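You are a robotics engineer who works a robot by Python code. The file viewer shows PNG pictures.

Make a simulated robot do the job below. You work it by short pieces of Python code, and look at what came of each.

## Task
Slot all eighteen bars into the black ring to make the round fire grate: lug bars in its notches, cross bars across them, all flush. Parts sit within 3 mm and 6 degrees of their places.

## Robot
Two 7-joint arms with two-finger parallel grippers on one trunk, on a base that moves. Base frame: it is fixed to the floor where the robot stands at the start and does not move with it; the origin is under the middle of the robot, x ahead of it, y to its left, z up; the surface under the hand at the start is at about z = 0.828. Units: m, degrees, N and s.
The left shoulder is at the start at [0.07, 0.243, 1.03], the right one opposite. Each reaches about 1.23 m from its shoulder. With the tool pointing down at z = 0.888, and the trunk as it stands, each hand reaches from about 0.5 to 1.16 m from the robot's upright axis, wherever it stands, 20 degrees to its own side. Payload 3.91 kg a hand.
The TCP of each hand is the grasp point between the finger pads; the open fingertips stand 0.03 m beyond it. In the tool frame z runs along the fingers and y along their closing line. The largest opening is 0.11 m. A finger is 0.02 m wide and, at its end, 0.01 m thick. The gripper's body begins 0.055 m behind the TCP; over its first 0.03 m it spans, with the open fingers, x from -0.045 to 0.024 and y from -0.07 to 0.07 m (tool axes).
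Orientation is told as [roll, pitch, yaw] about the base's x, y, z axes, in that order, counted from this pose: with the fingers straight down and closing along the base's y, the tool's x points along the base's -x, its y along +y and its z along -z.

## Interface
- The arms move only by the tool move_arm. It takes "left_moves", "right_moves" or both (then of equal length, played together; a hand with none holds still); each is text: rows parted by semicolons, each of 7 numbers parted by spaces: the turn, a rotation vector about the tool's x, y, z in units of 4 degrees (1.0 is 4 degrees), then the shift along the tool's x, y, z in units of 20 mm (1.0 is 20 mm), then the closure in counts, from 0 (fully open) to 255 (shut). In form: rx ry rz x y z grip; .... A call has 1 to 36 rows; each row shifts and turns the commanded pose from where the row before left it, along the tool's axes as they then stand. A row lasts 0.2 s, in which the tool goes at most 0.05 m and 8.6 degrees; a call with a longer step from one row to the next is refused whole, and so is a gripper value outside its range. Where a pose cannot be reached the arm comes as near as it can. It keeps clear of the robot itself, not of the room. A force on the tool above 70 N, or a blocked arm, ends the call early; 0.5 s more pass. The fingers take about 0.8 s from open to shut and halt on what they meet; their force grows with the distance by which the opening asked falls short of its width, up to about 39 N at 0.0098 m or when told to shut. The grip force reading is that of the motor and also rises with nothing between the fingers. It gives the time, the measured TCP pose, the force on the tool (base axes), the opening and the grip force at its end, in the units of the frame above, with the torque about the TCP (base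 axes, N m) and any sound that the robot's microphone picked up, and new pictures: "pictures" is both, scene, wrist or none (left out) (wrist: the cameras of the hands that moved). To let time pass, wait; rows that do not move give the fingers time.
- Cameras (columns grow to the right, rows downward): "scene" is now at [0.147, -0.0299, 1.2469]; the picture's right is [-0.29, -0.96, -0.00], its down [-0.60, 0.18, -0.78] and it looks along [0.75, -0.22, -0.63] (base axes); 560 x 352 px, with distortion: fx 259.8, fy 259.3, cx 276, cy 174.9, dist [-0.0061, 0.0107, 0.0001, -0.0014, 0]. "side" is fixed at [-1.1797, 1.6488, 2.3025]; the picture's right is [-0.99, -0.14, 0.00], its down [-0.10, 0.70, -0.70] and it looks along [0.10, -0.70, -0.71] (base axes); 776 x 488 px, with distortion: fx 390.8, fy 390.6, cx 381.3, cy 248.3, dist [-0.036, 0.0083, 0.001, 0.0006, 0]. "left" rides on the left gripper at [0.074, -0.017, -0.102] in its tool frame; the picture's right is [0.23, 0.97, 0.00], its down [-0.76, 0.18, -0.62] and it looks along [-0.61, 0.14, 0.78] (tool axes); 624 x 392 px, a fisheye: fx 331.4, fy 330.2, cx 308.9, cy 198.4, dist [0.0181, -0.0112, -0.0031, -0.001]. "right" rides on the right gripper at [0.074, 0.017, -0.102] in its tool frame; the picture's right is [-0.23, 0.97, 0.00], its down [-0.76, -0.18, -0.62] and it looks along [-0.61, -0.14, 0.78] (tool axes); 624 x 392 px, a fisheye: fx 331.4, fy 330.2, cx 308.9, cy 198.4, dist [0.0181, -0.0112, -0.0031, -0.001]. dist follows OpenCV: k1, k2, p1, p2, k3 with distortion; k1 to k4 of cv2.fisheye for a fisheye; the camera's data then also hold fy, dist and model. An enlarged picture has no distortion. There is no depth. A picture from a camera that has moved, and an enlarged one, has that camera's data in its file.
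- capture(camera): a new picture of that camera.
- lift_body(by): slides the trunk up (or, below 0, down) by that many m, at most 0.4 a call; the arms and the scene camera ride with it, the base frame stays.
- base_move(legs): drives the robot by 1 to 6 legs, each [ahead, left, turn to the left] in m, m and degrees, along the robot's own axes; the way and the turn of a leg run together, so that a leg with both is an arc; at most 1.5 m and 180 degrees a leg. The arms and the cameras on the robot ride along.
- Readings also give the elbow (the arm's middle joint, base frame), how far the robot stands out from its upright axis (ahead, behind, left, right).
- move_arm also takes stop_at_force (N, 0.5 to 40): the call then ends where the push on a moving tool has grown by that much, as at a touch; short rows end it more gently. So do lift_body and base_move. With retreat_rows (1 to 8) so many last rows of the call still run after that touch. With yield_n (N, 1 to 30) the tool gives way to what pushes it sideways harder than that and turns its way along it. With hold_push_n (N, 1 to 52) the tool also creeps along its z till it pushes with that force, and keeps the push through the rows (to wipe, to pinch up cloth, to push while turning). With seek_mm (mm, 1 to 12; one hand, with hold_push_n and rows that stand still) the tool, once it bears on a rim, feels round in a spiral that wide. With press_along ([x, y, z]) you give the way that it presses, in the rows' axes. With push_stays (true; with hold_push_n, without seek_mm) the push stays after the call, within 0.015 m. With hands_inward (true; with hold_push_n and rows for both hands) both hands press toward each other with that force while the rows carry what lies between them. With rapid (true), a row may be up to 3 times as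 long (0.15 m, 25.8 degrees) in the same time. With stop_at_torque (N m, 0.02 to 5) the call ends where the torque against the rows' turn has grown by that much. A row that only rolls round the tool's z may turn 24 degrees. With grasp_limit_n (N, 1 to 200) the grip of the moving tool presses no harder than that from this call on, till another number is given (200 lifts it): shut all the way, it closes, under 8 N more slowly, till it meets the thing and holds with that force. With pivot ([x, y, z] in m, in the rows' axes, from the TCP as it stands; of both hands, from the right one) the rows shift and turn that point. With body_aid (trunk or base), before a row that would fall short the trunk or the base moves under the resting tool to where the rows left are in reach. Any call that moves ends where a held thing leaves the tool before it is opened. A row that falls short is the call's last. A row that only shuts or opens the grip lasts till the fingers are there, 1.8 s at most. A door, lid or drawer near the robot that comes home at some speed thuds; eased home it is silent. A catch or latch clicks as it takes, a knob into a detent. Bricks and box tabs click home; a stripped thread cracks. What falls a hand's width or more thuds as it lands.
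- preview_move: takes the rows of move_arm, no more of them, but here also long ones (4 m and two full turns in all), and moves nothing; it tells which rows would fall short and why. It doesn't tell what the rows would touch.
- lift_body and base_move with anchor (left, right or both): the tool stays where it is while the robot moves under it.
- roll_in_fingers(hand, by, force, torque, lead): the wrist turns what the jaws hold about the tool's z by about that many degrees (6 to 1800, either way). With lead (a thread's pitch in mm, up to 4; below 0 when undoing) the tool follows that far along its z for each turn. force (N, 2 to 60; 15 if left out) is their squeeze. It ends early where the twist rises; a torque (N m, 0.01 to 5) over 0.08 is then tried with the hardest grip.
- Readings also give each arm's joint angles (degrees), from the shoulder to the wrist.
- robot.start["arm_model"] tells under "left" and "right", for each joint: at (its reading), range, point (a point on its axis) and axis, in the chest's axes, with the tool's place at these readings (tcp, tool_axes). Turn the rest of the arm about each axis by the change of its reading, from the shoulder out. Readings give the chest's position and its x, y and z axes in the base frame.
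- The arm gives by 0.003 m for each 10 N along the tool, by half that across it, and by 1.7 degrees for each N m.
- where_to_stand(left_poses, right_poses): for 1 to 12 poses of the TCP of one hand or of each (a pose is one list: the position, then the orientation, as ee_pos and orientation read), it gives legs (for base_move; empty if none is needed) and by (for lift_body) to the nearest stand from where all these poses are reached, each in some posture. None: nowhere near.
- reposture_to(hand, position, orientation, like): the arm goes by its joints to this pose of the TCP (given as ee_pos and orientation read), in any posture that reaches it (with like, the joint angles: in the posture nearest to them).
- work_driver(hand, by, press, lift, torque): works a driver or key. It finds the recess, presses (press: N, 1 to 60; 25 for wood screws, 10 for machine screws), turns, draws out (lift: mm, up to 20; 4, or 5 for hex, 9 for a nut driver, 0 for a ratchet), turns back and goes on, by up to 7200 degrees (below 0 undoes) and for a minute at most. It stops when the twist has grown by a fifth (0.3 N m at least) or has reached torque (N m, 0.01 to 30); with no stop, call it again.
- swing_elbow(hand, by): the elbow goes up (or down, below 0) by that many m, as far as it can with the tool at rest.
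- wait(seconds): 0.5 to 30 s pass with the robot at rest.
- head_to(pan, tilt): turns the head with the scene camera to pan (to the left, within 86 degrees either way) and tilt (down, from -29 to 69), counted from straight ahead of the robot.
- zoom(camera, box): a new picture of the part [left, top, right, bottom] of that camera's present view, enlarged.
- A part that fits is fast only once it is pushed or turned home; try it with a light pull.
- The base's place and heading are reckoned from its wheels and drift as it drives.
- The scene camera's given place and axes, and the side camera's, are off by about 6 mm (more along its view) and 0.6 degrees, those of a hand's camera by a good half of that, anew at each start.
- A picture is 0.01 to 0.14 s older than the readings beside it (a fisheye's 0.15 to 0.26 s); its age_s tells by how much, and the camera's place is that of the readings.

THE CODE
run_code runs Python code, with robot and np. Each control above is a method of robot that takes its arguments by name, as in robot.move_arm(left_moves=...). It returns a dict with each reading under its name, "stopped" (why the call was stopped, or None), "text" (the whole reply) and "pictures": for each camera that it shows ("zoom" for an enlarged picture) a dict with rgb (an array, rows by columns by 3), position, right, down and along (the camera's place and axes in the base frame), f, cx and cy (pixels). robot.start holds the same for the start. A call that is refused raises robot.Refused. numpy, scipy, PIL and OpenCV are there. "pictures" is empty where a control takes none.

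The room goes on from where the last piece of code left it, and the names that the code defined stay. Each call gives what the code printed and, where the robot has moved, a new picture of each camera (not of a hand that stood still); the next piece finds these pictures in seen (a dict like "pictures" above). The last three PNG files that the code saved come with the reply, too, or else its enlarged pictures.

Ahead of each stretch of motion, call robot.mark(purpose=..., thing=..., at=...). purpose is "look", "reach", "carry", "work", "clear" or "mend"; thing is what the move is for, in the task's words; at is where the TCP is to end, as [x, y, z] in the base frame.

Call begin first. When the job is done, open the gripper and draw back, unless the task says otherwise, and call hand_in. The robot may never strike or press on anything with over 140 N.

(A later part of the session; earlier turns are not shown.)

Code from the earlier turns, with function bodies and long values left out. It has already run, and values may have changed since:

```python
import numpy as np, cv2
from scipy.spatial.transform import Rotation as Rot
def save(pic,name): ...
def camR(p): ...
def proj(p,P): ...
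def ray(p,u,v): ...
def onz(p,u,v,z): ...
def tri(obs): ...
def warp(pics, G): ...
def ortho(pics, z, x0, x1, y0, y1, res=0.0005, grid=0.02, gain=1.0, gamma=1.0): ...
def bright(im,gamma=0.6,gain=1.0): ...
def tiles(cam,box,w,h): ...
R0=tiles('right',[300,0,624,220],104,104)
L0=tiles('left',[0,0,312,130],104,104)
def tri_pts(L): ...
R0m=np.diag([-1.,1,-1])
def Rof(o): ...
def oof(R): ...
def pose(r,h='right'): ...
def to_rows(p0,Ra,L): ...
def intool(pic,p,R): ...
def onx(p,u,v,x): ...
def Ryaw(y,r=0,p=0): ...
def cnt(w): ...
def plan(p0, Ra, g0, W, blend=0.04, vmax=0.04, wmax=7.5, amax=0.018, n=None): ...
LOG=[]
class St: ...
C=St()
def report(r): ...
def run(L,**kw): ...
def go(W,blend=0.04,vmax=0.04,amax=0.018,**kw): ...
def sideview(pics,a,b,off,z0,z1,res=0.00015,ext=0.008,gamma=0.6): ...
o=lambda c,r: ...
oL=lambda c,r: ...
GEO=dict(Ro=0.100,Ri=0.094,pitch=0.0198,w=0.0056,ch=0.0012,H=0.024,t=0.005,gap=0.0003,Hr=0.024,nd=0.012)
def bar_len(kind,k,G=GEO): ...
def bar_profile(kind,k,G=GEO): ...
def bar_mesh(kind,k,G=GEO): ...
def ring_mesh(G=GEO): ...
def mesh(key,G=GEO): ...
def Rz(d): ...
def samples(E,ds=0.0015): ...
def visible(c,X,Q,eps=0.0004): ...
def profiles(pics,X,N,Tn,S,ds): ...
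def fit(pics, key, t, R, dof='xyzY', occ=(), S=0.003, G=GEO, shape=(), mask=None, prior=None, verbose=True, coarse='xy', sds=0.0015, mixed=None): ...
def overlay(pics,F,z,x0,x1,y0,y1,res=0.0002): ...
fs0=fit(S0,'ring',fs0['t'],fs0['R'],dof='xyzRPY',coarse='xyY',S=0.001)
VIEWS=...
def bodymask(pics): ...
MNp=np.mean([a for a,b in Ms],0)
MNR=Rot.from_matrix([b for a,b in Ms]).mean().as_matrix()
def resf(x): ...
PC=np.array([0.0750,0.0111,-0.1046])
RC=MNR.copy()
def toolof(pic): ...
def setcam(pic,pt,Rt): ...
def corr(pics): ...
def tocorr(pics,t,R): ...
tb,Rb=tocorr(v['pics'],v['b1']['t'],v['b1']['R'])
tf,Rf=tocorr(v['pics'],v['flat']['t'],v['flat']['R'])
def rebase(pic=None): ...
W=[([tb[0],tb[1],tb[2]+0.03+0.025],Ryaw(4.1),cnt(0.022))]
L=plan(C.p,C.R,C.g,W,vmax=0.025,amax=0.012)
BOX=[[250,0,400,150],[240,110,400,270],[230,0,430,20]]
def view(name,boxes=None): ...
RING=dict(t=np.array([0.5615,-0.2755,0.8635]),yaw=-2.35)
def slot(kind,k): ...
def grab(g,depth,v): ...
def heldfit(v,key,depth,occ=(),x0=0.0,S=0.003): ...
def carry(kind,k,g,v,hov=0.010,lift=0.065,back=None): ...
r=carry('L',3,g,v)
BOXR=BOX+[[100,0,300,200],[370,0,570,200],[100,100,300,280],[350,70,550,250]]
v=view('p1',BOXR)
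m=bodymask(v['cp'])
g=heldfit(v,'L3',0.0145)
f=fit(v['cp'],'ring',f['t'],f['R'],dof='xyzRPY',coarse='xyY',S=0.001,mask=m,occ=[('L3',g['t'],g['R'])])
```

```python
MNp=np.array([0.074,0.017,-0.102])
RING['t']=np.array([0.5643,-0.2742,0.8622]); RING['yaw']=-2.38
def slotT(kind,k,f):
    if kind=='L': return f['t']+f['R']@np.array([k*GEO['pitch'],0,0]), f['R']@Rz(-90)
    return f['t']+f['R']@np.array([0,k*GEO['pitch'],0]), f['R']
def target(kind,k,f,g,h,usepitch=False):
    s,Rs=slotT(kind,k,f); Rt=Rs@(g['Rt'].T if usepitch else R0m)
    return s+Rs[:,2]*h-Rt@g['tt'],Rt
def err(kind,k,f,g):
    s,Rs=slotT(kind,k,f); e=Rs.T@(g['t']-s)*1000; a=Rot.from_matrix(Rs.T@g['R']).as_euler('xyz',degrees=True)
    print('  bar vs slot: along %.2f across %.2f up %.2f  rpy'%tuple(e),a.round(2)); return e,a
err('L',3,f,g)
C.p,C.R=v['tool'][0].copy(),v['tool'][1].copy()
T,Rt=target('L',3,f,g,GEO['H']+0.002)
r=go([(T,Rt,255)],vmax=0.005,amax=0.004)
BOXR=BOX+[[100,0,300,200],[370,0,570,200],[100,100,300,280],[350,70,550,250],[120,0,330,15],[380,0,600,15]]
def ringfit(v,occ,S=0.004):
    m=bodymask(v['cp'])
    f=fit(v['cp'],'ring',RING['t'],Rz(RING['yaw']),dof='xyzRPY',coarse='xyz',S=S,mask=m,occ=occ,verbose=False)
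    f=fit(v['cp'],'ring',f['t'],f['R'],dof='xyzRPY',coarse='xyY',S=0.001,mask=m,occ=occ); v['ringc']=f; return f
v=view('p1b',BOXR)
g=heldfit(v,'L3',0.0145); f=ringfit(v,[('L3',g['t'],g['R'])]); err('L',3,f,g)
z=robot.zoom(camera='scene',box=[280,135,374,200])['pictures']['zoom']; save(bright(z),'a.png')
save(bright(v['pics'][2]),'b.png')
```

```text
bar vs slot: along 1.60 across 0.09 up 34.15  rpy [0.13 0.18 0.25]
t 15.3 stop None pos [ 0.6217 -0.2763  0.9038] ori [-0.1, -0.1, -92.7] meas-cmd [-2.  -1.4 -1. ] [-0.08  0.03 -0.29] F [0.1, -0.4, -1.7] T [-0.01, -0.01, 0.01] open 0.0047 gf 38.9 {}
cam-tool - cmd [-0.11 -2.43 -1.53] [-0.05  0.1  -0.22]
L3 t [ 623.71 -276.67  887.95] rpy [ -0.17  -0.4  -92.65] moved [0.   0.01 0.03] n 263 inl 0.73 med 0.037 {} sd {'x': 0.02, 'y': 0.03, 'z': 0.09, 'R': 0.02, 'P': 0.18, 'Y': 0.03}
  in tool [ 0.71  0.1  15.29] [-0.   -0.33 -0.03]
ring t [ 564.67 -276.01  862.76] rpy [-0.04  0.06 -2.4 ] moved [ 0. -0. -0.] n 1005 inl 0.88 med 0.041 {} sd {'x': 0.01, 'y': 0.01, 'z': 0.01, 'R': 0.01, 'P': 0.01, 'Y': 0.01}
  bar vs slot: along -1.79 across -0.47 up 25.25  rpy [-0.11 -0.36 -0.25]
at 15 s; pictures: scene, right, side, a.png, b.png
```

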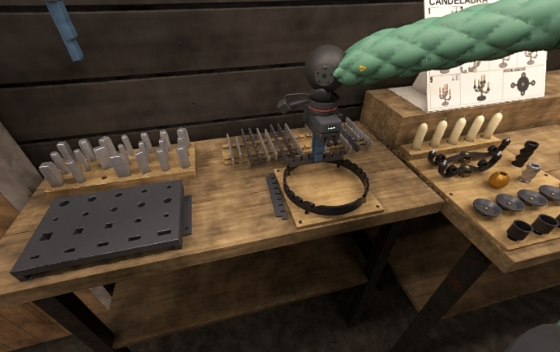

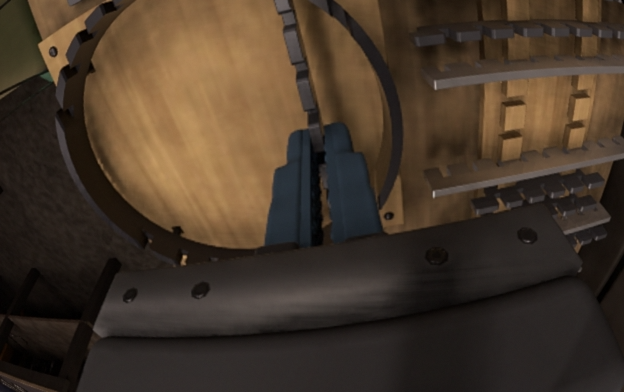

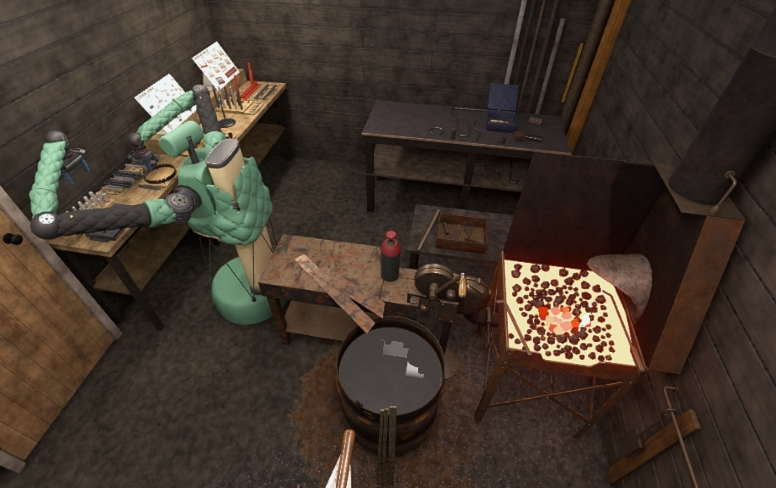

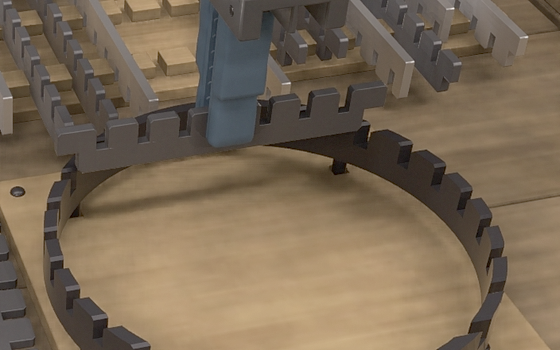

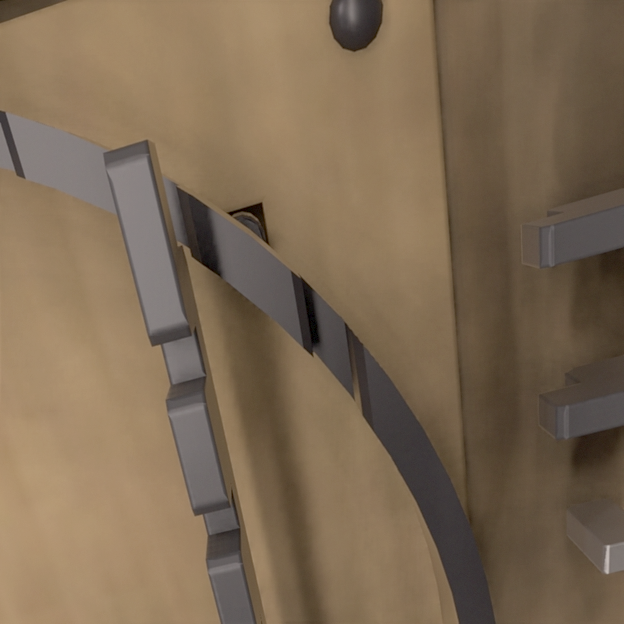

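```python
C.p,C.R=v['tool'][0].copy(),v['tool'][1].copy()
T,Rt=target('L',3,f,g,GEO['H']+0.0005); print('cmd delta',(T-C.p)*1000,np.degrees(Rot.from_matrix(Rt@C.R.T).as_rotvec()))
r=go([(T,Rt,255)],vmax=0.005,amax=0.004,pictures='none'); print(r['right_joint angles'],r['chest position'])
v=view('p1c',BOXR)
g=heldfit(v,'L3',0.0145); f=ringfit(v,[('L3',g['t'],g['R'])]); err('L',3,f,g)
for c_,R_,g_,rr in LOG[-3:]: print(rr['right_joint angles'],rr['chest position'],rr['chest axes'],rr['robot x, y, heading'])
```

```text
cmd delta [ 0.3649612  -1.82126301 -1.16141626] [ 0.02893281 -0.11090588  0.22291822]
t 16.1 stop None pos [ 0.6219 -0.2792  0.9019] ori [-0.1, -0.1, -92.6] meas-cmd [-2.1 -0.  -0.2] [-0.06  0.04 -0.2 ] F [-0.1, -0.1, -1.0] T [-0.01, -0.01, 0.02] open 0.0047 gf 38.7 {}
[-49.2, 124.4, 49.4, 124.9, -75.0, 73.8, -28.3] [0.0092, -0.001, 1.0286]
cam-tool - cmd [-1.62 -0.39 -1.72] [-0.03  0.19 -0.16]
L3 t [ 622.45 -278.87  885.11] rpy [ -0.25  -0.43 -92.58] moved [-0. -0. -0.] n 264 inl 0.74 med 0.037 {} sd {'x': 0.02, 'y': 0.03, 'z': 0.09, 'R': 0.02, 'P': 0.19, 'Y': 0.03}
  in tool [ 0.73  0.12 15.25] [-0.01 -0.35 -0.02]
ring t [ 564.14 -276.57  860.39] rpy [ 0.    0.09 -2.35] moved [ 0. -0.  0.] n 988 inl 0.89 med 0.043 {} sd {'x': 0.01, 'y': 0.01, 'z': 0.01, 'R': 0.01, 'P': 0.01, 'Y': 0.01}
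  bar vs slot: along -0.09 across -1.15 up 24.81  rpy [-0.16 -0.43 -0.23]
[-47.6, 124.4, 49.2, 124.8, -73.8, 73.9, -29.3] [0.0089, -0.0004, 1.0277] [[1.0, -0.0001, -0.0083], [0.0001, 1.0, 0.0005], [0.0083, -0.0005, 1.0]] [0.0013, 0.0006, 0.2]
[-48.1, 124.9, 48.6, 124.9, -74.3, 73.4, -28.3] [0.009, -0.0002, 1.0277] [[1.0, 0.0, -0.0084], [0.0001, 1.0, 0.0004], [0.0084, -0.0004, 1.0]] [0.0013, 0.0006, 0.2]
[-49.2, 124.4, 49.4, 124.9, -75.0, 73.8, -28.3] [0.0092, -0.001, 1.0286] [[1.0, 0.0, -0.0083], [0.0, 1.0, 0.0007], [0.0083, -0.0007, 1.0]] [0.0013, 0.0006, 0.2]
at 16 s; pictures: scene, side, 120_zoom.png, 121_zoom.png, 122_zoom.png
```

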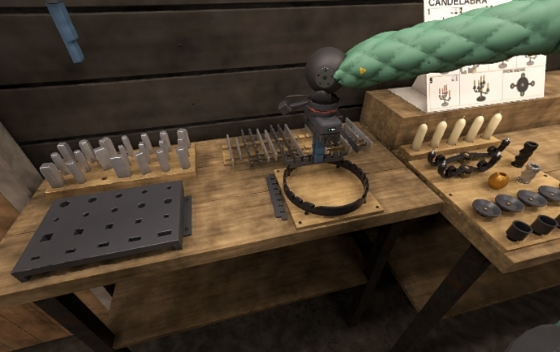

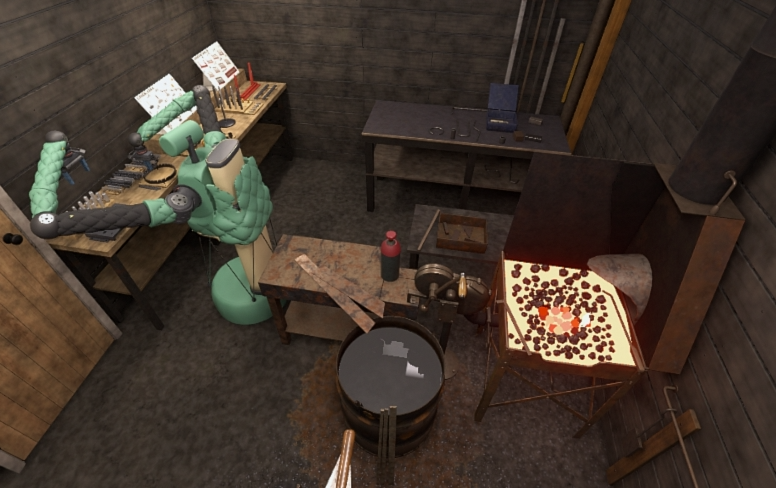

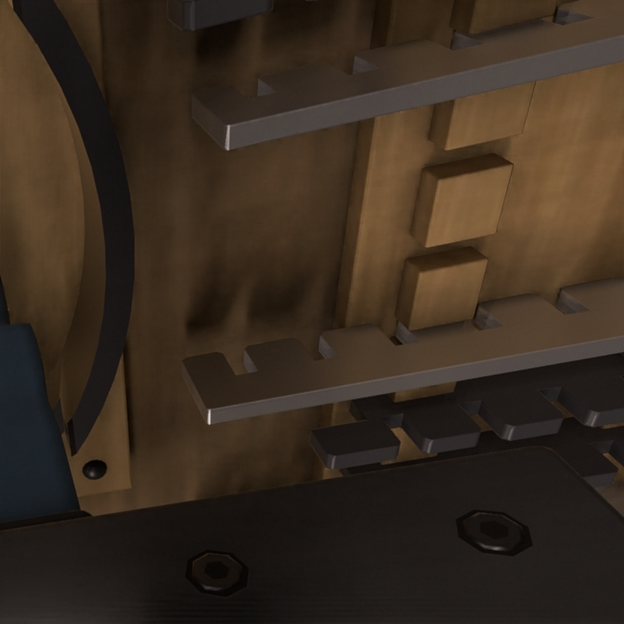

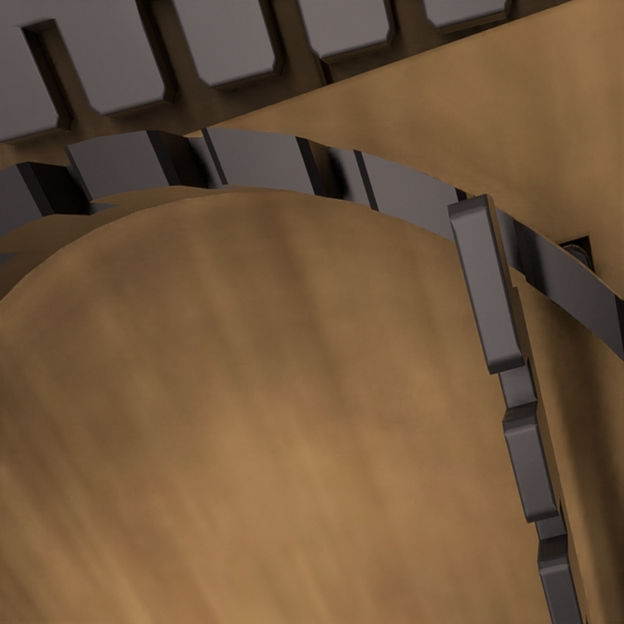

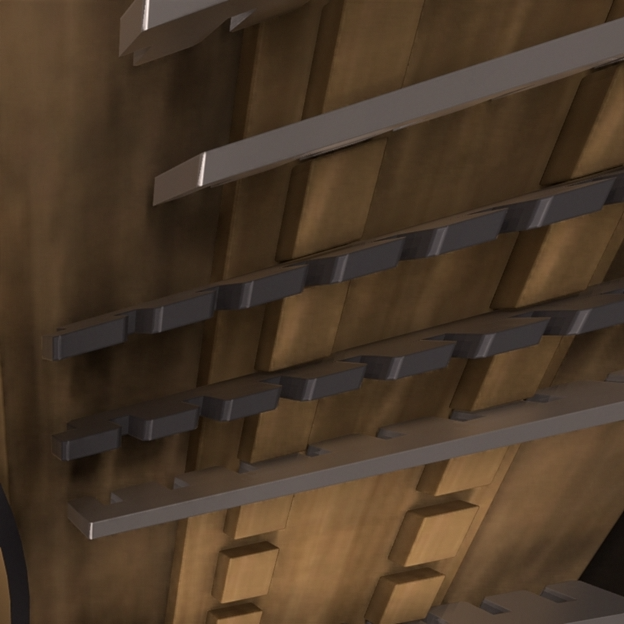

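```python
def step(kind,k,f,g,v,h,gain=1.0,n=None,**kw):
    C.p,C.R=v['tool'][0].copy(),v['tool'][1].copy()
    T,Rt=target(kind,k,f,g,h); d=T-C.p; T=C.p+d*[gain,gain,1]
    Rt=Rot.from_rotvec(gain*Rot.from_matrix(Rt@C.R.T).as_rotvec()).as_matrix()@C.R
    print('cmd delta',((T-C.p)*1000).round(2),np.degrees(Rot.from_matrix(Rt@C.R.T).as_rotvec()).round(2))
    n=n or max(2,int(np.ceil(abs(d[2])/0.004)))
    L=[(np.r_[T[:2],C.p[2]+d[2]*(i+1)/n],Rt,255) for i in range(n)]
    r=run(L,pictures='none',**kw); print(r['right_joint angles']); return r
r=step('L',3,f,g,v,0.0135,gain=0.8,stop_at_force=8)
def look(name,key,kind,k,depth,occ=[]):
    v=view(name,BOXR); g=heldfit(v,key,depth); f=ringfit(v,[(key,g['t'],g['R'])]+list(occ)); err(kind,k,f,g); return v,g,f
v,g,f=look('p1d','L3','L',3,0.0145)
save(bright(v['pics'][2]),'b.png')
```

```text
cmd delta [  0.87  -0.13 -11.32] [ 0.05 -0.13  0.17]
t 17.2 stop None pos [ 0.6231 -0.2784  0.8917] ori [0.2, -0.1, -92.2] meas-cmd [-0.1  1.3  2.6] [-0.1  -0.31  0.19] F [0.0, -0.2, -1.7] T [0.01, -0.02, -0.02] open 0.0047 gf 39.3 {}
[-49.8, 124.4, 48.9, 125.0, -76.0, 72.7, -28.3]
cam-tool - cmd [0.75 1.25 1.82] [ 0.19 -0.12  0.12]
L3 t [ 624.13 -277.69  875.57] rpy [-0.000e+00 -8.000e-02 -9.237e+01] moved [-0.   -0.02 -0.04] n 266 inl 0.68 med 0.046 {} sd {'x': 0.02, 'y': 0.03, 'z': 0.09, 'R': 0.02, 'P': 0.19, 'Y': 0.03}
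  in tool [ 0.72  0.11 15.31] [-0.   -0.26 -0.1 ]
ring t [ 563.83 -274.85  861.99] rpy [ 0.05  0.14 -2.32] moved [ 0. -0. -0.] n 776 inl 0.86 med 0.038 {} sd {'x': 0.01, 'y': 0.01, 'z': 0.02, 'R': 0.02, 'P': 0.02, 'Y': 0.01}
  bar vs slot: along 0.38 across 0.87 up 13.73  rpy [ 0.14 -0.13 -0.05]
at 17 s; pictures: scene, right, side, b.png
```

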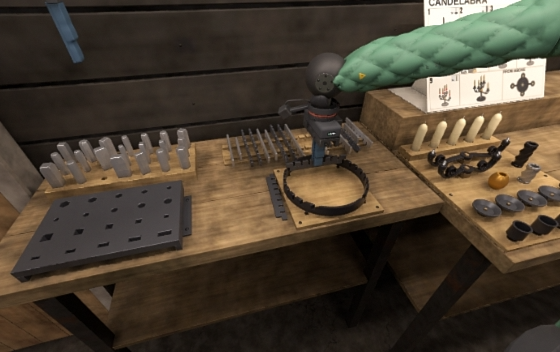

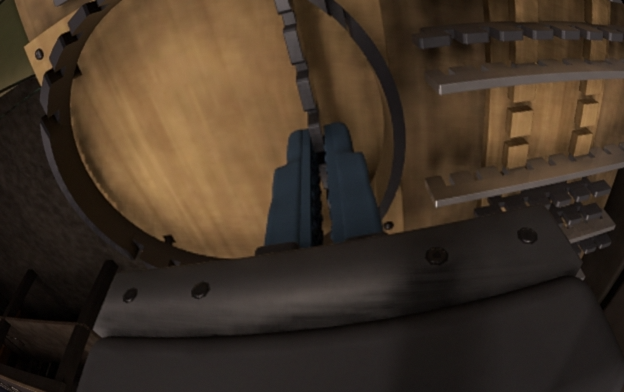

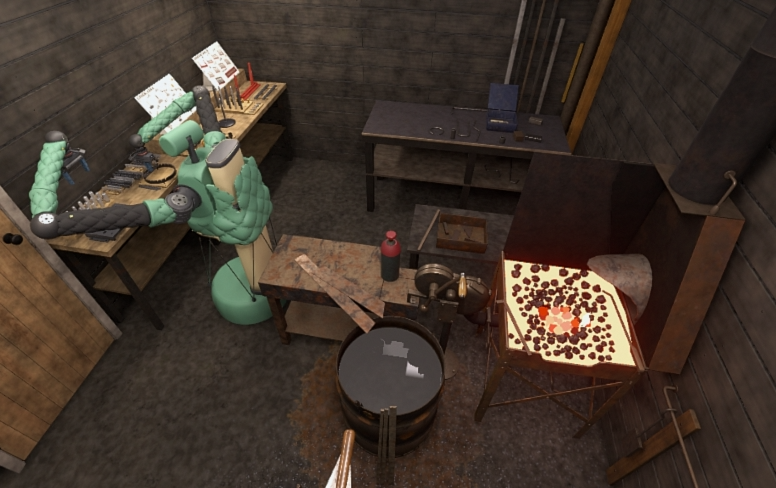

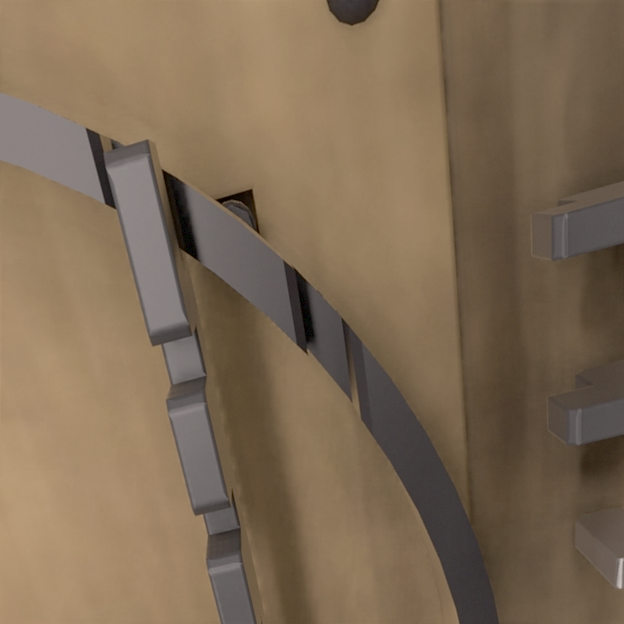

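```python
r=step('L',3,f,g,v,-0.001,gain=0.8,stop_at_force=10)
v,g,f=look('p1e','L3','L',3,0.0145)
save(bright(v['pics'][2]),'b.png')
z=robot.zoom(camera='scene',box=[280,135,374,200])['pictures']['zoom']; save(bright(z),'a.png')
print(r['text'])
```

```text
cmd delta [ -0.68   0.37 -14.73] [-0.1   0.12 -0.04]
t 18.3 stop None pos [ 0.6225 -0.278   0.8776] ori [0.3, -0.1, -92.2] meas-cmd [-0.8  0.1  1.5] [-0.19 -0.41  0.11] F [-0.1, -0.5, 1.2] T [-0.28, 0.01, 0.02] open 0.0047 gf 39.0 {}
[-47.9, 126.1, 44.7, 125.3, -76.0, 69.3, -28.3]
cam-tool - cmd [-0.4   0.49  1.6 ] [ 0.09 -0.24  0.12]
L3 t [ 623.13 -276.83  862.4 ] rpy [ 1.30e-01  7.00e-02 -9.22e+01] moved [-0.02 -0.09 -0.33] n 278 inl 0.71 med 0.049 {} sd {'x': 0.02, 'y': 0.03, 'z': 0.09, 'R': 0.02, 'P': 0.19, 'Y': 0.03}
  in tool [ 0.72  0.15 15.35] [ 0.01 -0.1  -0.01]
ring t [ 563.48 -274.85  859.89] rpy [ 0.05  0.06 -2.29] moved [ 0. -0.  0.] n 643 inl 0.86 med 0.041 {} sd {'x': 0.01, 'y': 0.01, 'z': 0.02, 'R': 0.03, 'P': 0.02, 'Y': 0.01}
  bar vs slot: along -0.41 across 0.22 up 2.57  rpy [0.19 0.03 0.09]
t: 18.3
left_ee_pos: [0.6193, 0.2005, 1.1724]
left_orientation: [0.1, 0.1, 0.1]
left_force: [-0.1, 0.4, -0.3]
left_ft_torque: [0.0, 0.01, 0.03]
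left_opening: 0.1101
left_gripper_force: 0.0
left_joint angles: [117.8, 49.4, -84.5, 112.9, -62.4, 106.5, -111.5]
left_elbow: [0.405, 0.6278, 1.2112]
right_ee_pos: [0.6225, -0.278, 0.8776]
right_orientation: [0.3, -0.1, -92.2]
right_force: [-0.1, -0.5, 1.2]
right_ft_torque: [-0.28, 0.01, 0.02]
right_opening: 0.0047
right_gripper_force: 39.0
right_joint angles: [-47.9, 126.1, 44.7, 125.3, -76.0, 69.3, -28.3]
right_elbow: [0.342, -0.6645, 1.24]
right joints allow a turn about the tool's z of: [210.0, -140.0]
trunk travel left (down, up): [-0.475, 0.465]
robot x, y, heading: [0.0013, 0.0006, 0.2]
stands out: [0.683, 0.27, 0.712, 0.76]
chest position: [0.0091, -0.0008, 1.0282]
chest axes: [[1.0, 0.0, -0.0083], [0.0, 1.0, 0.0005], [0.0083, -0.0005, 1.0]]
head pan, tilt: [-16.7, 38.4]
at 18 s; pictures: scene, right, side, b.png, a.png
```

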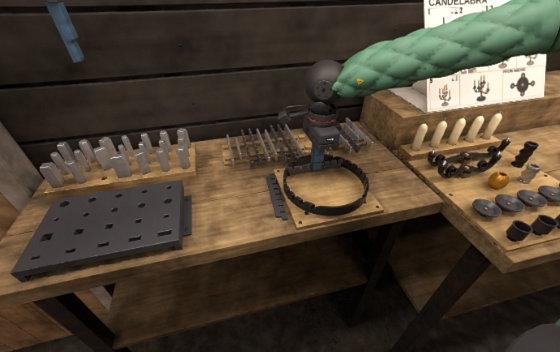

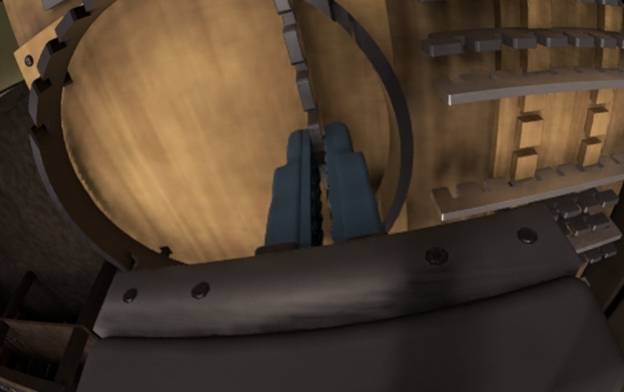

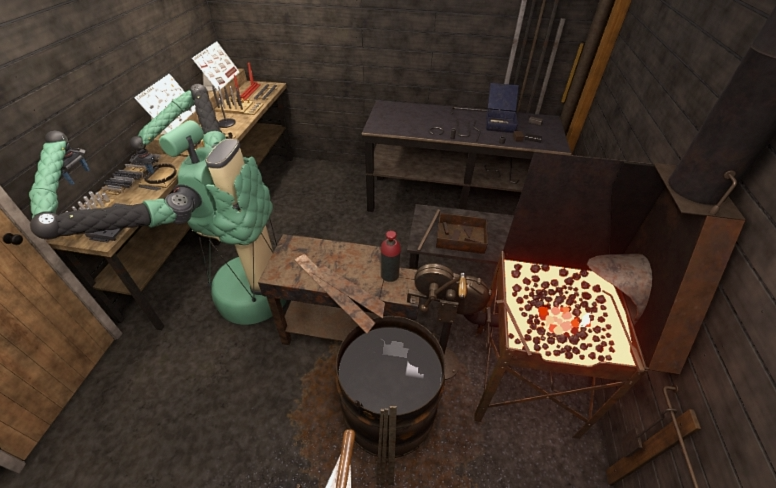

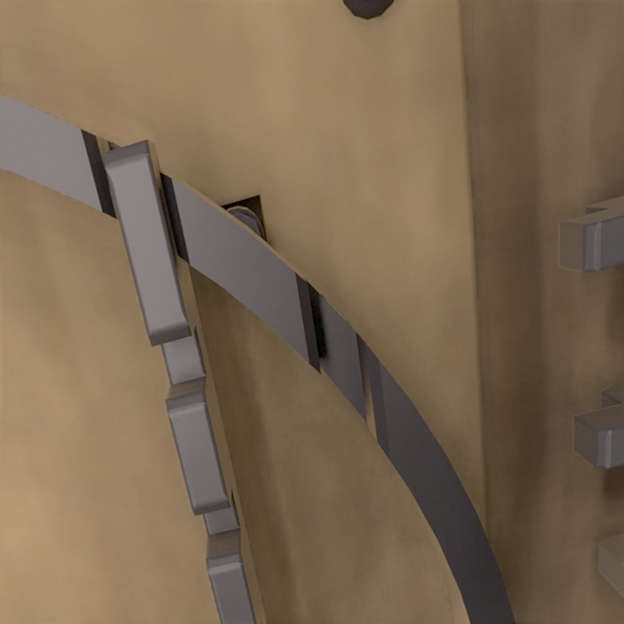

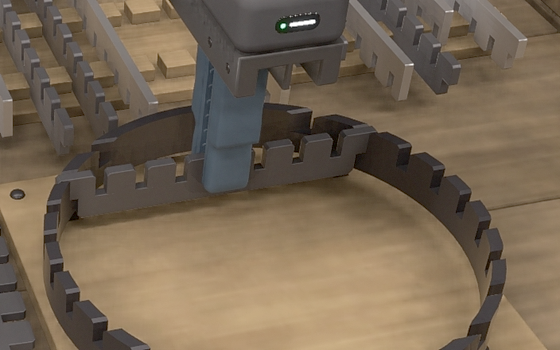

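```python
def scene_tiles(): return tiles('scene',[276,145,376,222],94,59)
SR=dict(t=fs0['t'].copy())
def scene_ring(S_,occ=()):
    f=fit(S_,'ring',SR['t'],Rz(-2.35),dof='xyzRPY',coarse='xyz',S=0.004,occ=occ,verbose=False)
    return fit(S_,'ring',f['t'],f['R'],dof='xyzRPY',coarse='xyY',S=0.001,occ=occ)
S_=scene_tiles(); fs=scene_ring(S_)
s,Rs=slotT('L',3,fs)
gs=fit(S_,'L3',s+[0,0,0.001],Rs,dof='yzP',coarse='yzP',S=0.002,occ=[('ring',fs['t'],fs['R'])]); err('L',3,fs,gs)
save(overlay(S_,[fs,gs],fs['t'][2],0.54,0.68,-0.39,-0.16,res=0.0002),'a.png')
```

```text
ring t [ 567.89 -274.86  856.89] rpy [-0.18  0.07 -2.24] moved [-0.01  0.    0.  ] n 1742 inl 0.61 med 0.090 {} sd {'x': 0.03, 'y': 0.02, 'z': 0.03, 'R': 0.01, 'P': 0.01, 'Y': 0.01}
L3 t [ 627.31 -276.68  856.49] rpy [-7.000e-02 -5.300e-01 -9.224e+01] moved [ 0.    0.51 -1.33] n 576 inl 0.30 med 0.164 {} sd {'y': 0.02, 'z': 0.02, 'P': 0.03}
  bar vs slot: along -0.51 across -0.02 up -0.33  rpy [ 0.   -0.35 -0.  ]
at 18 s; pictures: a.png
```

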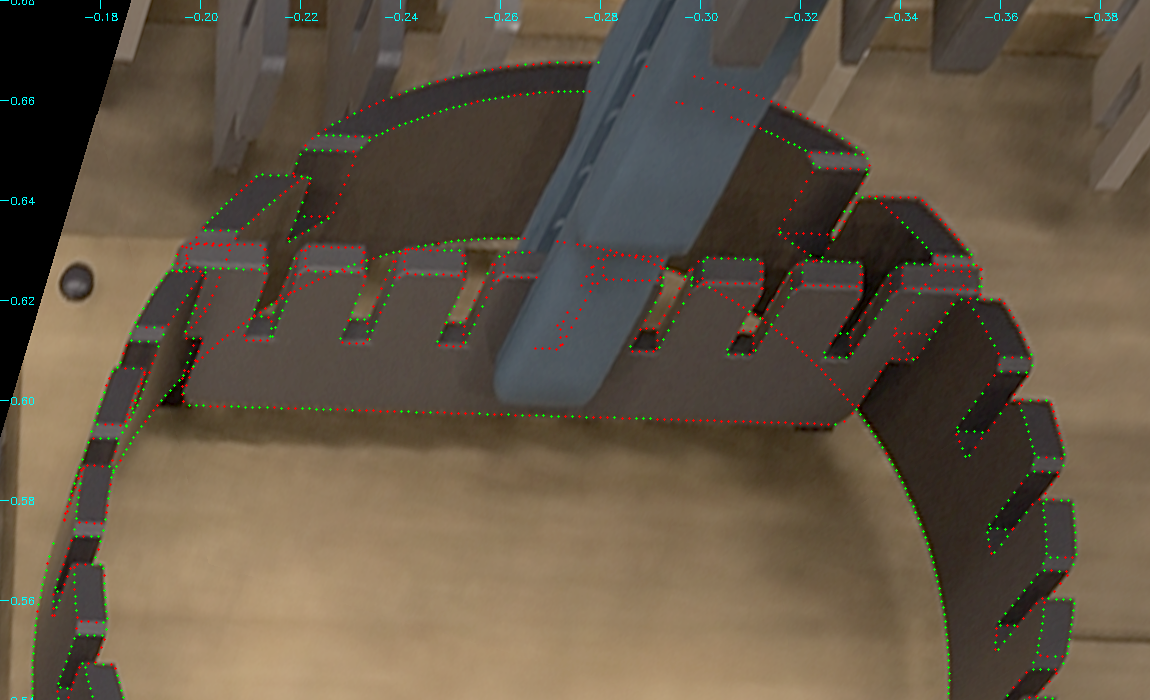

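```python
def ovpic(pic,F,sc=2,gamma=0.6):
    im=cv2.resize(bright(pic,gamma),None,fx=sc,fy=sc,interpolation=cv2.INTER_CUBIC)
    for f_ in F:
        for q,ok in zip(proj(pic,f_['X']),f_['inl']):
            if abs(q).max()<5000: cv2.circle(im,(int(round((q[0]+.5)*sc-.5)),int(round((q[1]+.5)*sc-.5))),2,(0,255,0) if ok else (255,0,0),-1)
    return im
save(ovpic(v['cp'][0],[g,f]),'a.png'); save(ovpic(v['cp'][2],[g,f]),'b.png')
m=bodymask(v['cp'])
g2=fit(v['cp'],'L3',g['t'],g['R'],dof='xyzPY',coarse='',shape=['t','w','ch','H','lugx'],mask=m,sds=0.0007)
for V in VIEWS[-5:]:
    ff=fit(V['cp'],'ring',V['ringc']['t'],V['ringc']['R'],dof='xyzRPY',coarse='',shape=['Ri','pitch','w','Hr'],mask=bodymask(V['cp']))
```

```text
L3 t [ 623.11 -276.75  862.31] rpy [  0.13   0.28 -92.24] moved [-0.03  0.08 -0.09] n 617 inl 0.73 med 0.040 {'t': np.float64(4.93), 'w': np.float64(6.08), 'ch': np.float64(0.98), 'H': np.float64(23.9), 'lugx': np.float64(-0.13)} sd {'x': 0.01, 'y': 0.04, 'z': 0.08, 'P': 0.17, 'Y': 0.02, 't': 0.01, 'w': 0.04, 'ch': 0.03, 'H': 0.18, 'lugx': 0.06}
ring t [ 564.4  -271.77  863.77] rpy [-0.01  0.06 -2.44] moved [ 0.   -0.01 -0.04] n 954 inl 0.85 med 0.039 {'Ri': np.float64(94.09), 'pitch': np.float64(19.81), 'w': np.float64(5.77), 'Hr': np.float64(23.48)} sd {'x': 0.01, 'y': 0.01, 'z': 0.02, 'R': 0.02, 'P': 0.02, 'Y': 0.01, 'Ri': 0.01, 'pitch': 0.0, 'w': 0.02, 'Hr': 0.02}
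ring t [ 564.66 -276.02  862.73] rpy [-0.03  0.05 -2.4 ] moved [-0.   -0.01 -0.04] n 1036 inl 0.86 med 0.040 {'Ri': np.float64(94.1), 'pitch': np.float64(19.82), 'w': np.float64(5.71), 'Hr': np.float64(23.52)} sd {'x': 0.01, 'y': 0.01, 'z': 0.02, 'R': 0.01, 'P': 0.01, 'Y': 0.01, 'Ri': 0.01, 'pitch': 0.0, 'w': 0.02, 'Hr': 0.02}
ring t [ 564.14 -276.58  860.35] rpy [ 0.01  0.08 -2.36] moved [-0.   -0.01 -0.04] n 1009 inl 0.87 med 0.039 {'Ri': np.float64(94.1), 'pitch': np.float64(19.82), 'w': np.float64(5.72), 'Hr': np.float64(23.51)} sd {'x': 0.01, 'y': 0.01, 'z': 0.02, 'R': 0.01, 'P': 0.01, 'Y': 0.01, 'Ri': 0.01, 'pitch': 0.0, 'w': 0.02, 'Hr': 0.02}
ring t [ 563.82 -274.86  861.96] rpy [ 0.05  0.13 -2.31] moved [-0.01 -0.   -0.03] n 801 inl 0.84 med 0.038 {'Ri': np.float64(94.1), 'pitch': np.float64(19.82), 'w': np.float64(5.72), 'Hr': np.float64(23.55)} sd {'x': 0.01, 'y': 0.01, 'z': 0.02, 'R': 0.02, 'P': 0.02, 'Y': 0.02, 'Ri': 0.01, 'pitch': 0.0, 'w': 0.02, 'Hr': 0.02}
ring t [ 563.48 -274.87  859.89] rpy [ 0.06  0.07 -2.31] moved [ 0.   -0.02  0.  ] n 657 inl 0.83 med 0.040 {'Ri': np.float64(94.11), 'pitch': np.float64(19.82), 'w': np.float64(5.7), 'Hr': np.float64(23.61)} sd {'x': 0.01, 'y': 0.01, 'z': 0.02, 'R': 0.03, 'P': 0.02, 'Y': 0.02, 'Ri': 0.01, 'pitch': 0.01, 'w': 0.02, 'Hr': 0.03}
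at 18 s; pictures: a.png, b.png
```

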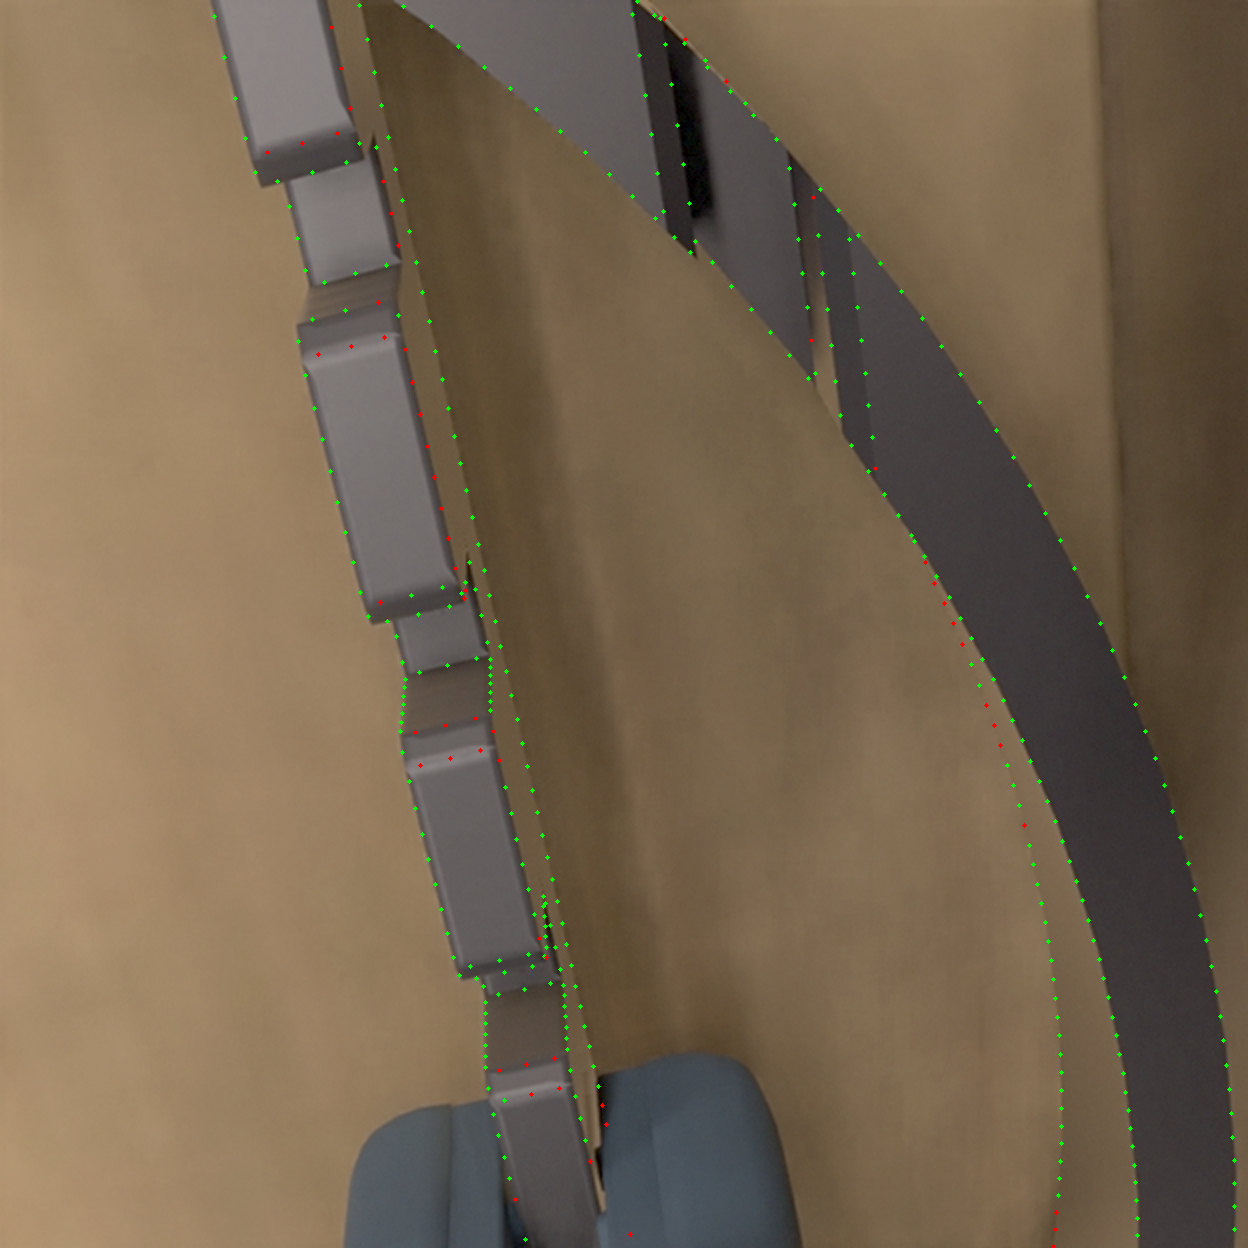

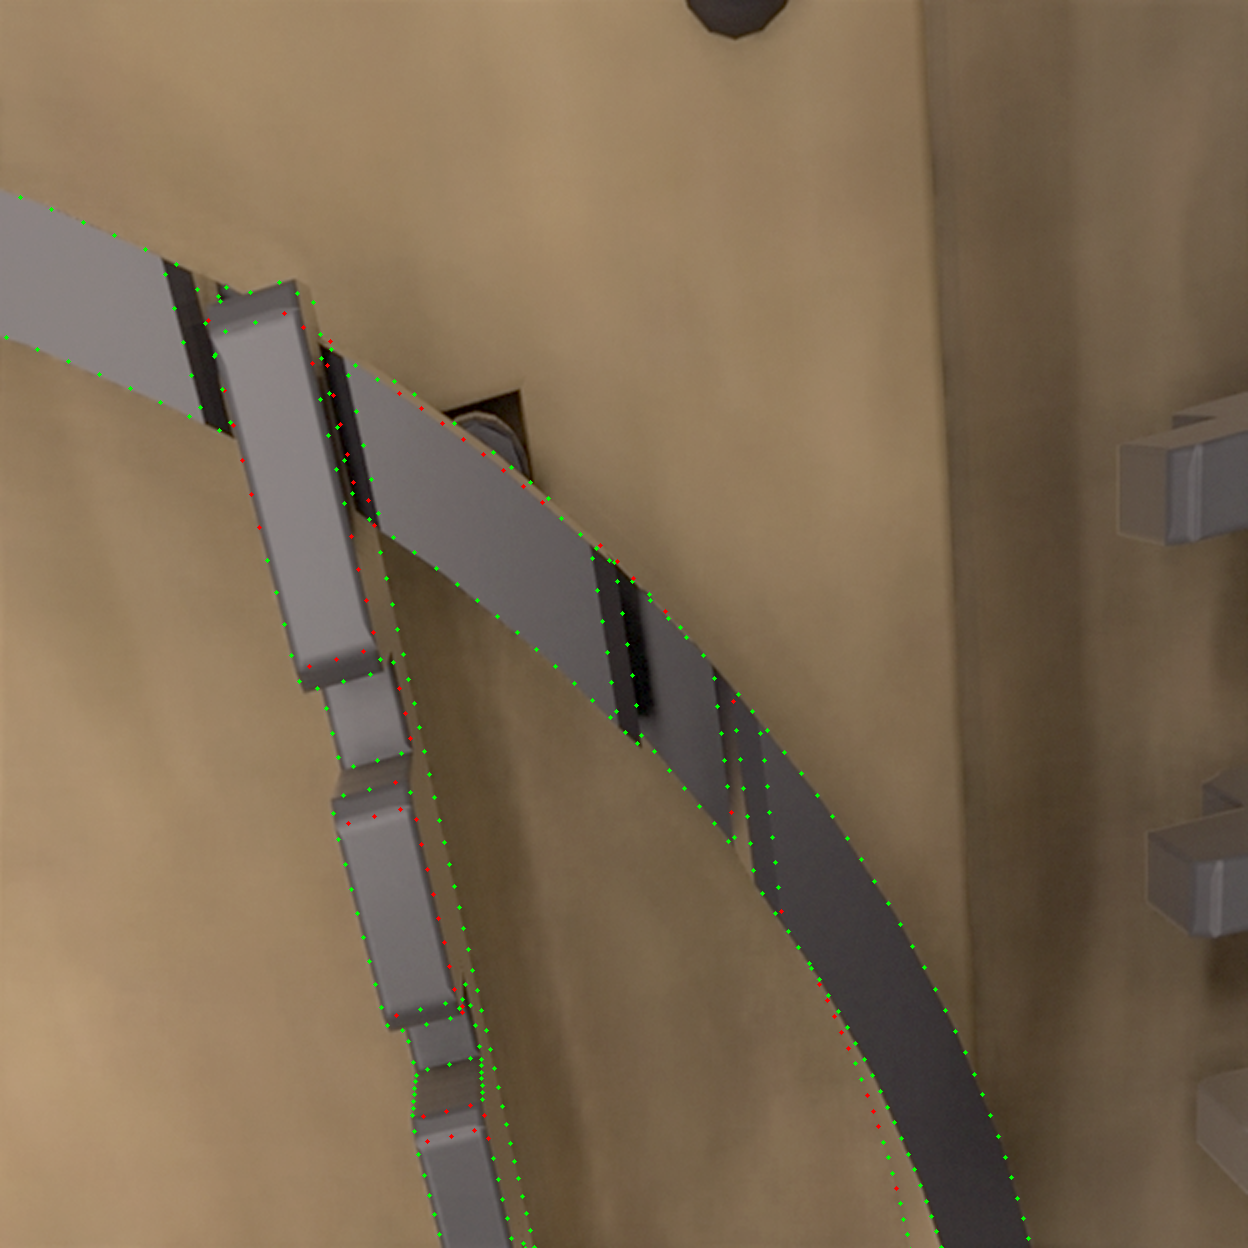

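```python
r=robot.wait(seconds=0.5); C.last=r; report(r)
v,g,f=look('p1f','L3','L',3,0.0145)
print([p_['age_s'] for p_ in v['pics']])
save(bright(v['pics'][2]),'b.png')
```

```text
t 18.8 stop None pos [ 0.6225 -0.278   0.8776] ori [0.3, -0.1, -92.2] meas-cmd [-0.8  0.1  1.5] [-0.19 -0.41  0.11] F [1.4, 1.0, 1.5] T [-0.06, 0.01, -0.11] open 0.0047 gf 38.9 {'left_mean force': [0.13, 0.26, -0.1], 'right_mean force': [1.37, -0.48, 2.29]}
cam-tool - cmd [-0.43  0.49  1.6 ] [ 0.09 -0.23  0.12]
L3 t [ 623.1  -276.84  862.27] rpy [  0.12   0.23 -92.21] moved [-0.01 -0.06 -0.21] n 280 inl 0.70 med 0.052 {} sd {'x': 0.02, 'y': 0.03, 'z': 0.09, 'R': 0.02, 'P': 0.2, 'Y': 0.03}
  in tool [ 0.71  0.15 15.47] [ 0.01  0.06 -0.02]
ring t [ 564.01 -275.16  862.12] rpy [ 0.05  0.14 -2.23] moved [ 0. -0. -0.] n 614 inl 0.84 med 0.040 {} sd {'x': 0.01, 'y': 0.01, 'z': 0.02, 'R': 0.03, 'P': 0.02, 'Y': 0.02}
  bar vs slot: along -0.62 across -0.36 up 0.30  rpy [0.26 0.19 0.03]
[0.251, 0.251, 0.251, 0.251, 0.251, 0.251, 0.251, 0.251, 0.251]
at 19 s; pictures: scene, side, b.png
```

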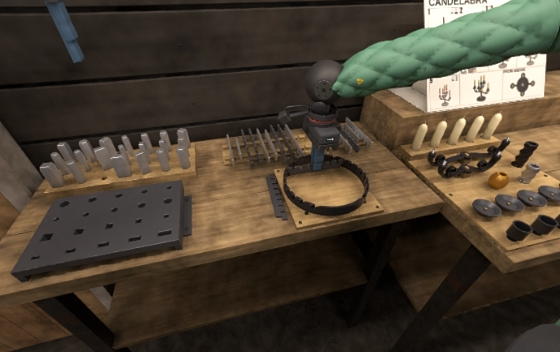

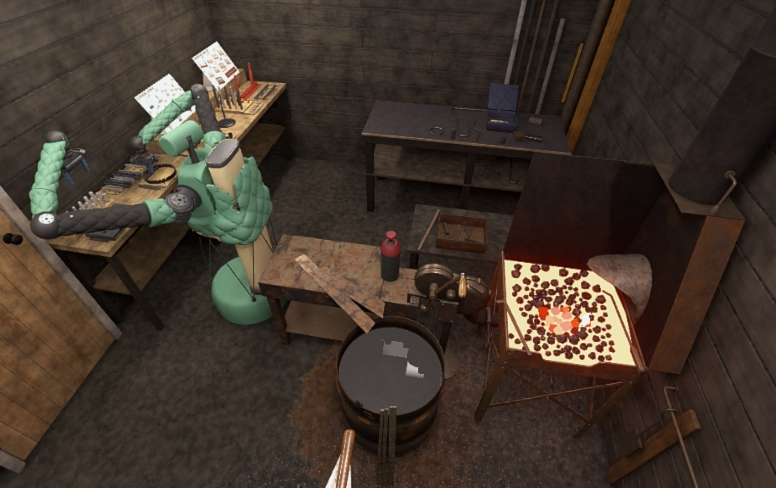

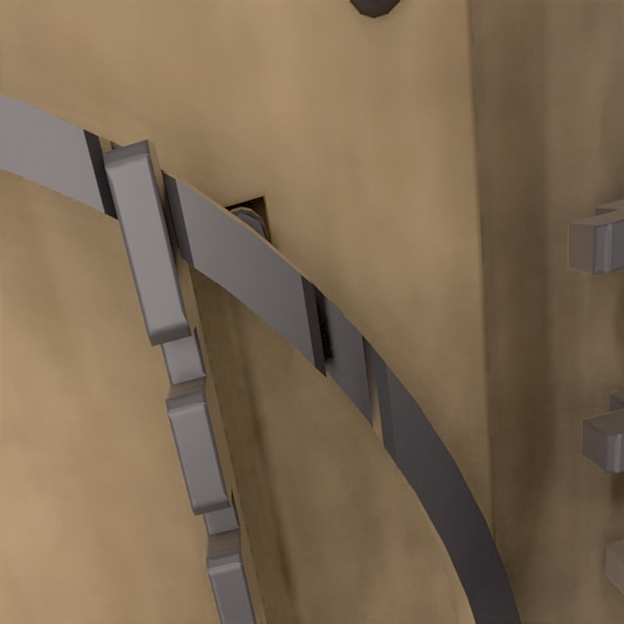

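```python
RING['t']=np.array([0.5640,-0.2752,0.8621]); RING['yaw']=-2.32
keys={1:'C3',2:'C4',3:'L2',4:'L2',5:'C2',6:'C3',7:'L0',8:'L1',9:'C1',12:'C0',13:'L4',14:'L4',15:'C1',16:'L1',17:'C4',18:'C2'}
print({k:[round(2000*x,1) for x in bar_len(k[0],int(k[1]))] for k in sorted(set(keys.values()))})
def rackguess(i): return np.array([0.7857,-0.0783,0.850])+Rz(-2.35)@np.array([0,-(i-1)*0.02375,0])
FL={};FR={}
for nm,pics,out,ids in (('L0',L0,FL,keys),('R0',R0,FR,[1,2,12,13,14,15,16,17,18])):
    print(nm)
    for i in ids:
        occ=[(keys[j],rackguess(j),Rz(-2.35)) for j in keys if j!=i and abs(j-i)<=2]
        a=fit(pics,keys[i],rackguess(i),Rz(-2.35),dof='xyzY',coarse='xyz',S=0.004,occ=occ,verbose=False)
        b=fit(pics,keys[i],a['t'],a['R'],dof='xyzY',coarse='',occ=occ,shape=['dl'],verbose=False); out[i]=b
        print(i,keys[i],(b['t']*1000).round(1),((b['t']-rackguess(i))*1000).round(1),b['e'][2].round(2),'dl %.2f q %.2f'%(b['G']['dl']*1000,b['q']))
save(overlay(L0,list(FL.values()),0.850,0.66,0.89,-0.52,-0.04,res=0.0003),'a.png')
save(overlay(R0,list(FR.values()),0.850,0.66,0.89,-0.52,-0.28,res=0.00025),'b.png')
```

```text
{'C0': [np.float64(187.2), np.float64(187.2)], 'C1': [np.float64(181.9), np.float64(181.9)], 'C2': [np.float64(167.4), np.float64(167.4)], 'C3': [np.float64(140.8), np.float64(140.8)], 'C4': [np.float64(92.3), np.float64(92.3)], 'L0': [np.float64(200.0), np.float64(187.2)], 'L1': [np.float64(196.0), np.float64(181.9)], 'L2': [np.float64(183.6), np.float64(167.4)], 'L4': [np.float64(121.9), np.float64(92.3)]}
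L0
1 C3 [783.8 -78.1 857.5] [-1.9  0.2  7.5] -2.4 dl -1.21 q 0.80
2 C4 [ 783.8 -102.1  854.4] [-0.9 -0.1  4.4] -2.42 dl -0.51 q 0.76
3 L2 [ 782.7 -125.8  854.2] [-1.  -0.1  4.2] -2.41 dl -0.14 q 0.65
4 L2 [ 781.8 -149.6  854.2] [-1.  -0.1  4.2] -2.42 dl -0.13 q 0.69
5 C2 [ 780.7 -173.3  854.2] [-1.1 -0.1  4.2] -2.44 dl -1.01 q 0.81
6 C3 [ 779.7 -197.   854.3] [-1.1 -0.   4.3] -2.46 dl -0.46 q 0.77
7 L0 [ 778.8 -220.7  854.4] [-1.1 -0.   4.4] -2.43 dl 0.02 q 0.64
8 L1 [ 777.8 -244.5  854.2] [-1.1 -0.   4.2] -2.43 dl 0.09 q 0.63
9 C1 [ 776.8 -268.1  854.3] [-1.1  0.   4.3] -2.48 dl -0.70 q 0.72
12 C0 [ 773.9 -339.6  854. ] [-1.1 -0.3  4. ] -2.51 dl -0.45 q 0.54
13 L4 [ 773.  -363.8  853.5] [-1.  -0.8  3.5] -2.52 dl 0.09 q 0.57
14 L4 [ 772.  -387.4  853.6] [-1.  -0.7  3.6] -2.51 dl 0.14 q 0.56
15 C1 [ 771.  -411.   853.7] [-1.1 -0.5  3.7] -2.56 dl -0.42 q 0.42
16 L1 [ 770.  -434.5  854.1] [-1.1 -0.3  4.1] -2.52 dl -0.04 q 0.42
17 C4 [ 769.2 -459.2  853. ] [-0.9 -1.3  3. ] -2.72 dl -0.42 q 0.40
18 C2 [ 767.9 -481.9  854.3] [-1.2 -0.2  4.3] -2.69 dl -0.75 q 0.33
R0
1 C3 [784.7 -79.4 852.2] [-1.  -1.1  2.2] -2.32 dl -0.73 q 0.53
2 C4 [ 783.  -104.   853.6] [-1.8 -1.9  3.6] -2.14 dl -0.57 q 0.59
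12 C0 [ 773.9 -339.8  852.4] [-1.1 -0.5  2.4] -2.36 dl -0.43 q 0.74
13 L4 [ 773.9 -363.1  850.8] [-0.1 -0.   0.8] -2.39 dl -0.05 q 0.69
14 L4 [ 773.  -386.7  850.9] [-0.   0.   0.9] -2.39 dl 0.08 q 0.64
15 C1 [ 769.6 -411.   855.4] [-2.5 -0.5  5.4] -2.37 dl -0.67 q 0.78
16 L1 [ 770.7 -434.3  851.1] [-0.3 -0.1  1.1] -2.39 dl 0.01 q 0.66
17 C4 [ 749.9 -457.7  873. ] [-20.2   0.2  23. ] -2.4 dl -8.11 q 0.72
18 C2 [ 767.1 -481.3  863.1] [-2.   0.4 13.1] -2.43 dl 3.41 q 0.53
at 19 s; pictures: a.png, b.png
```

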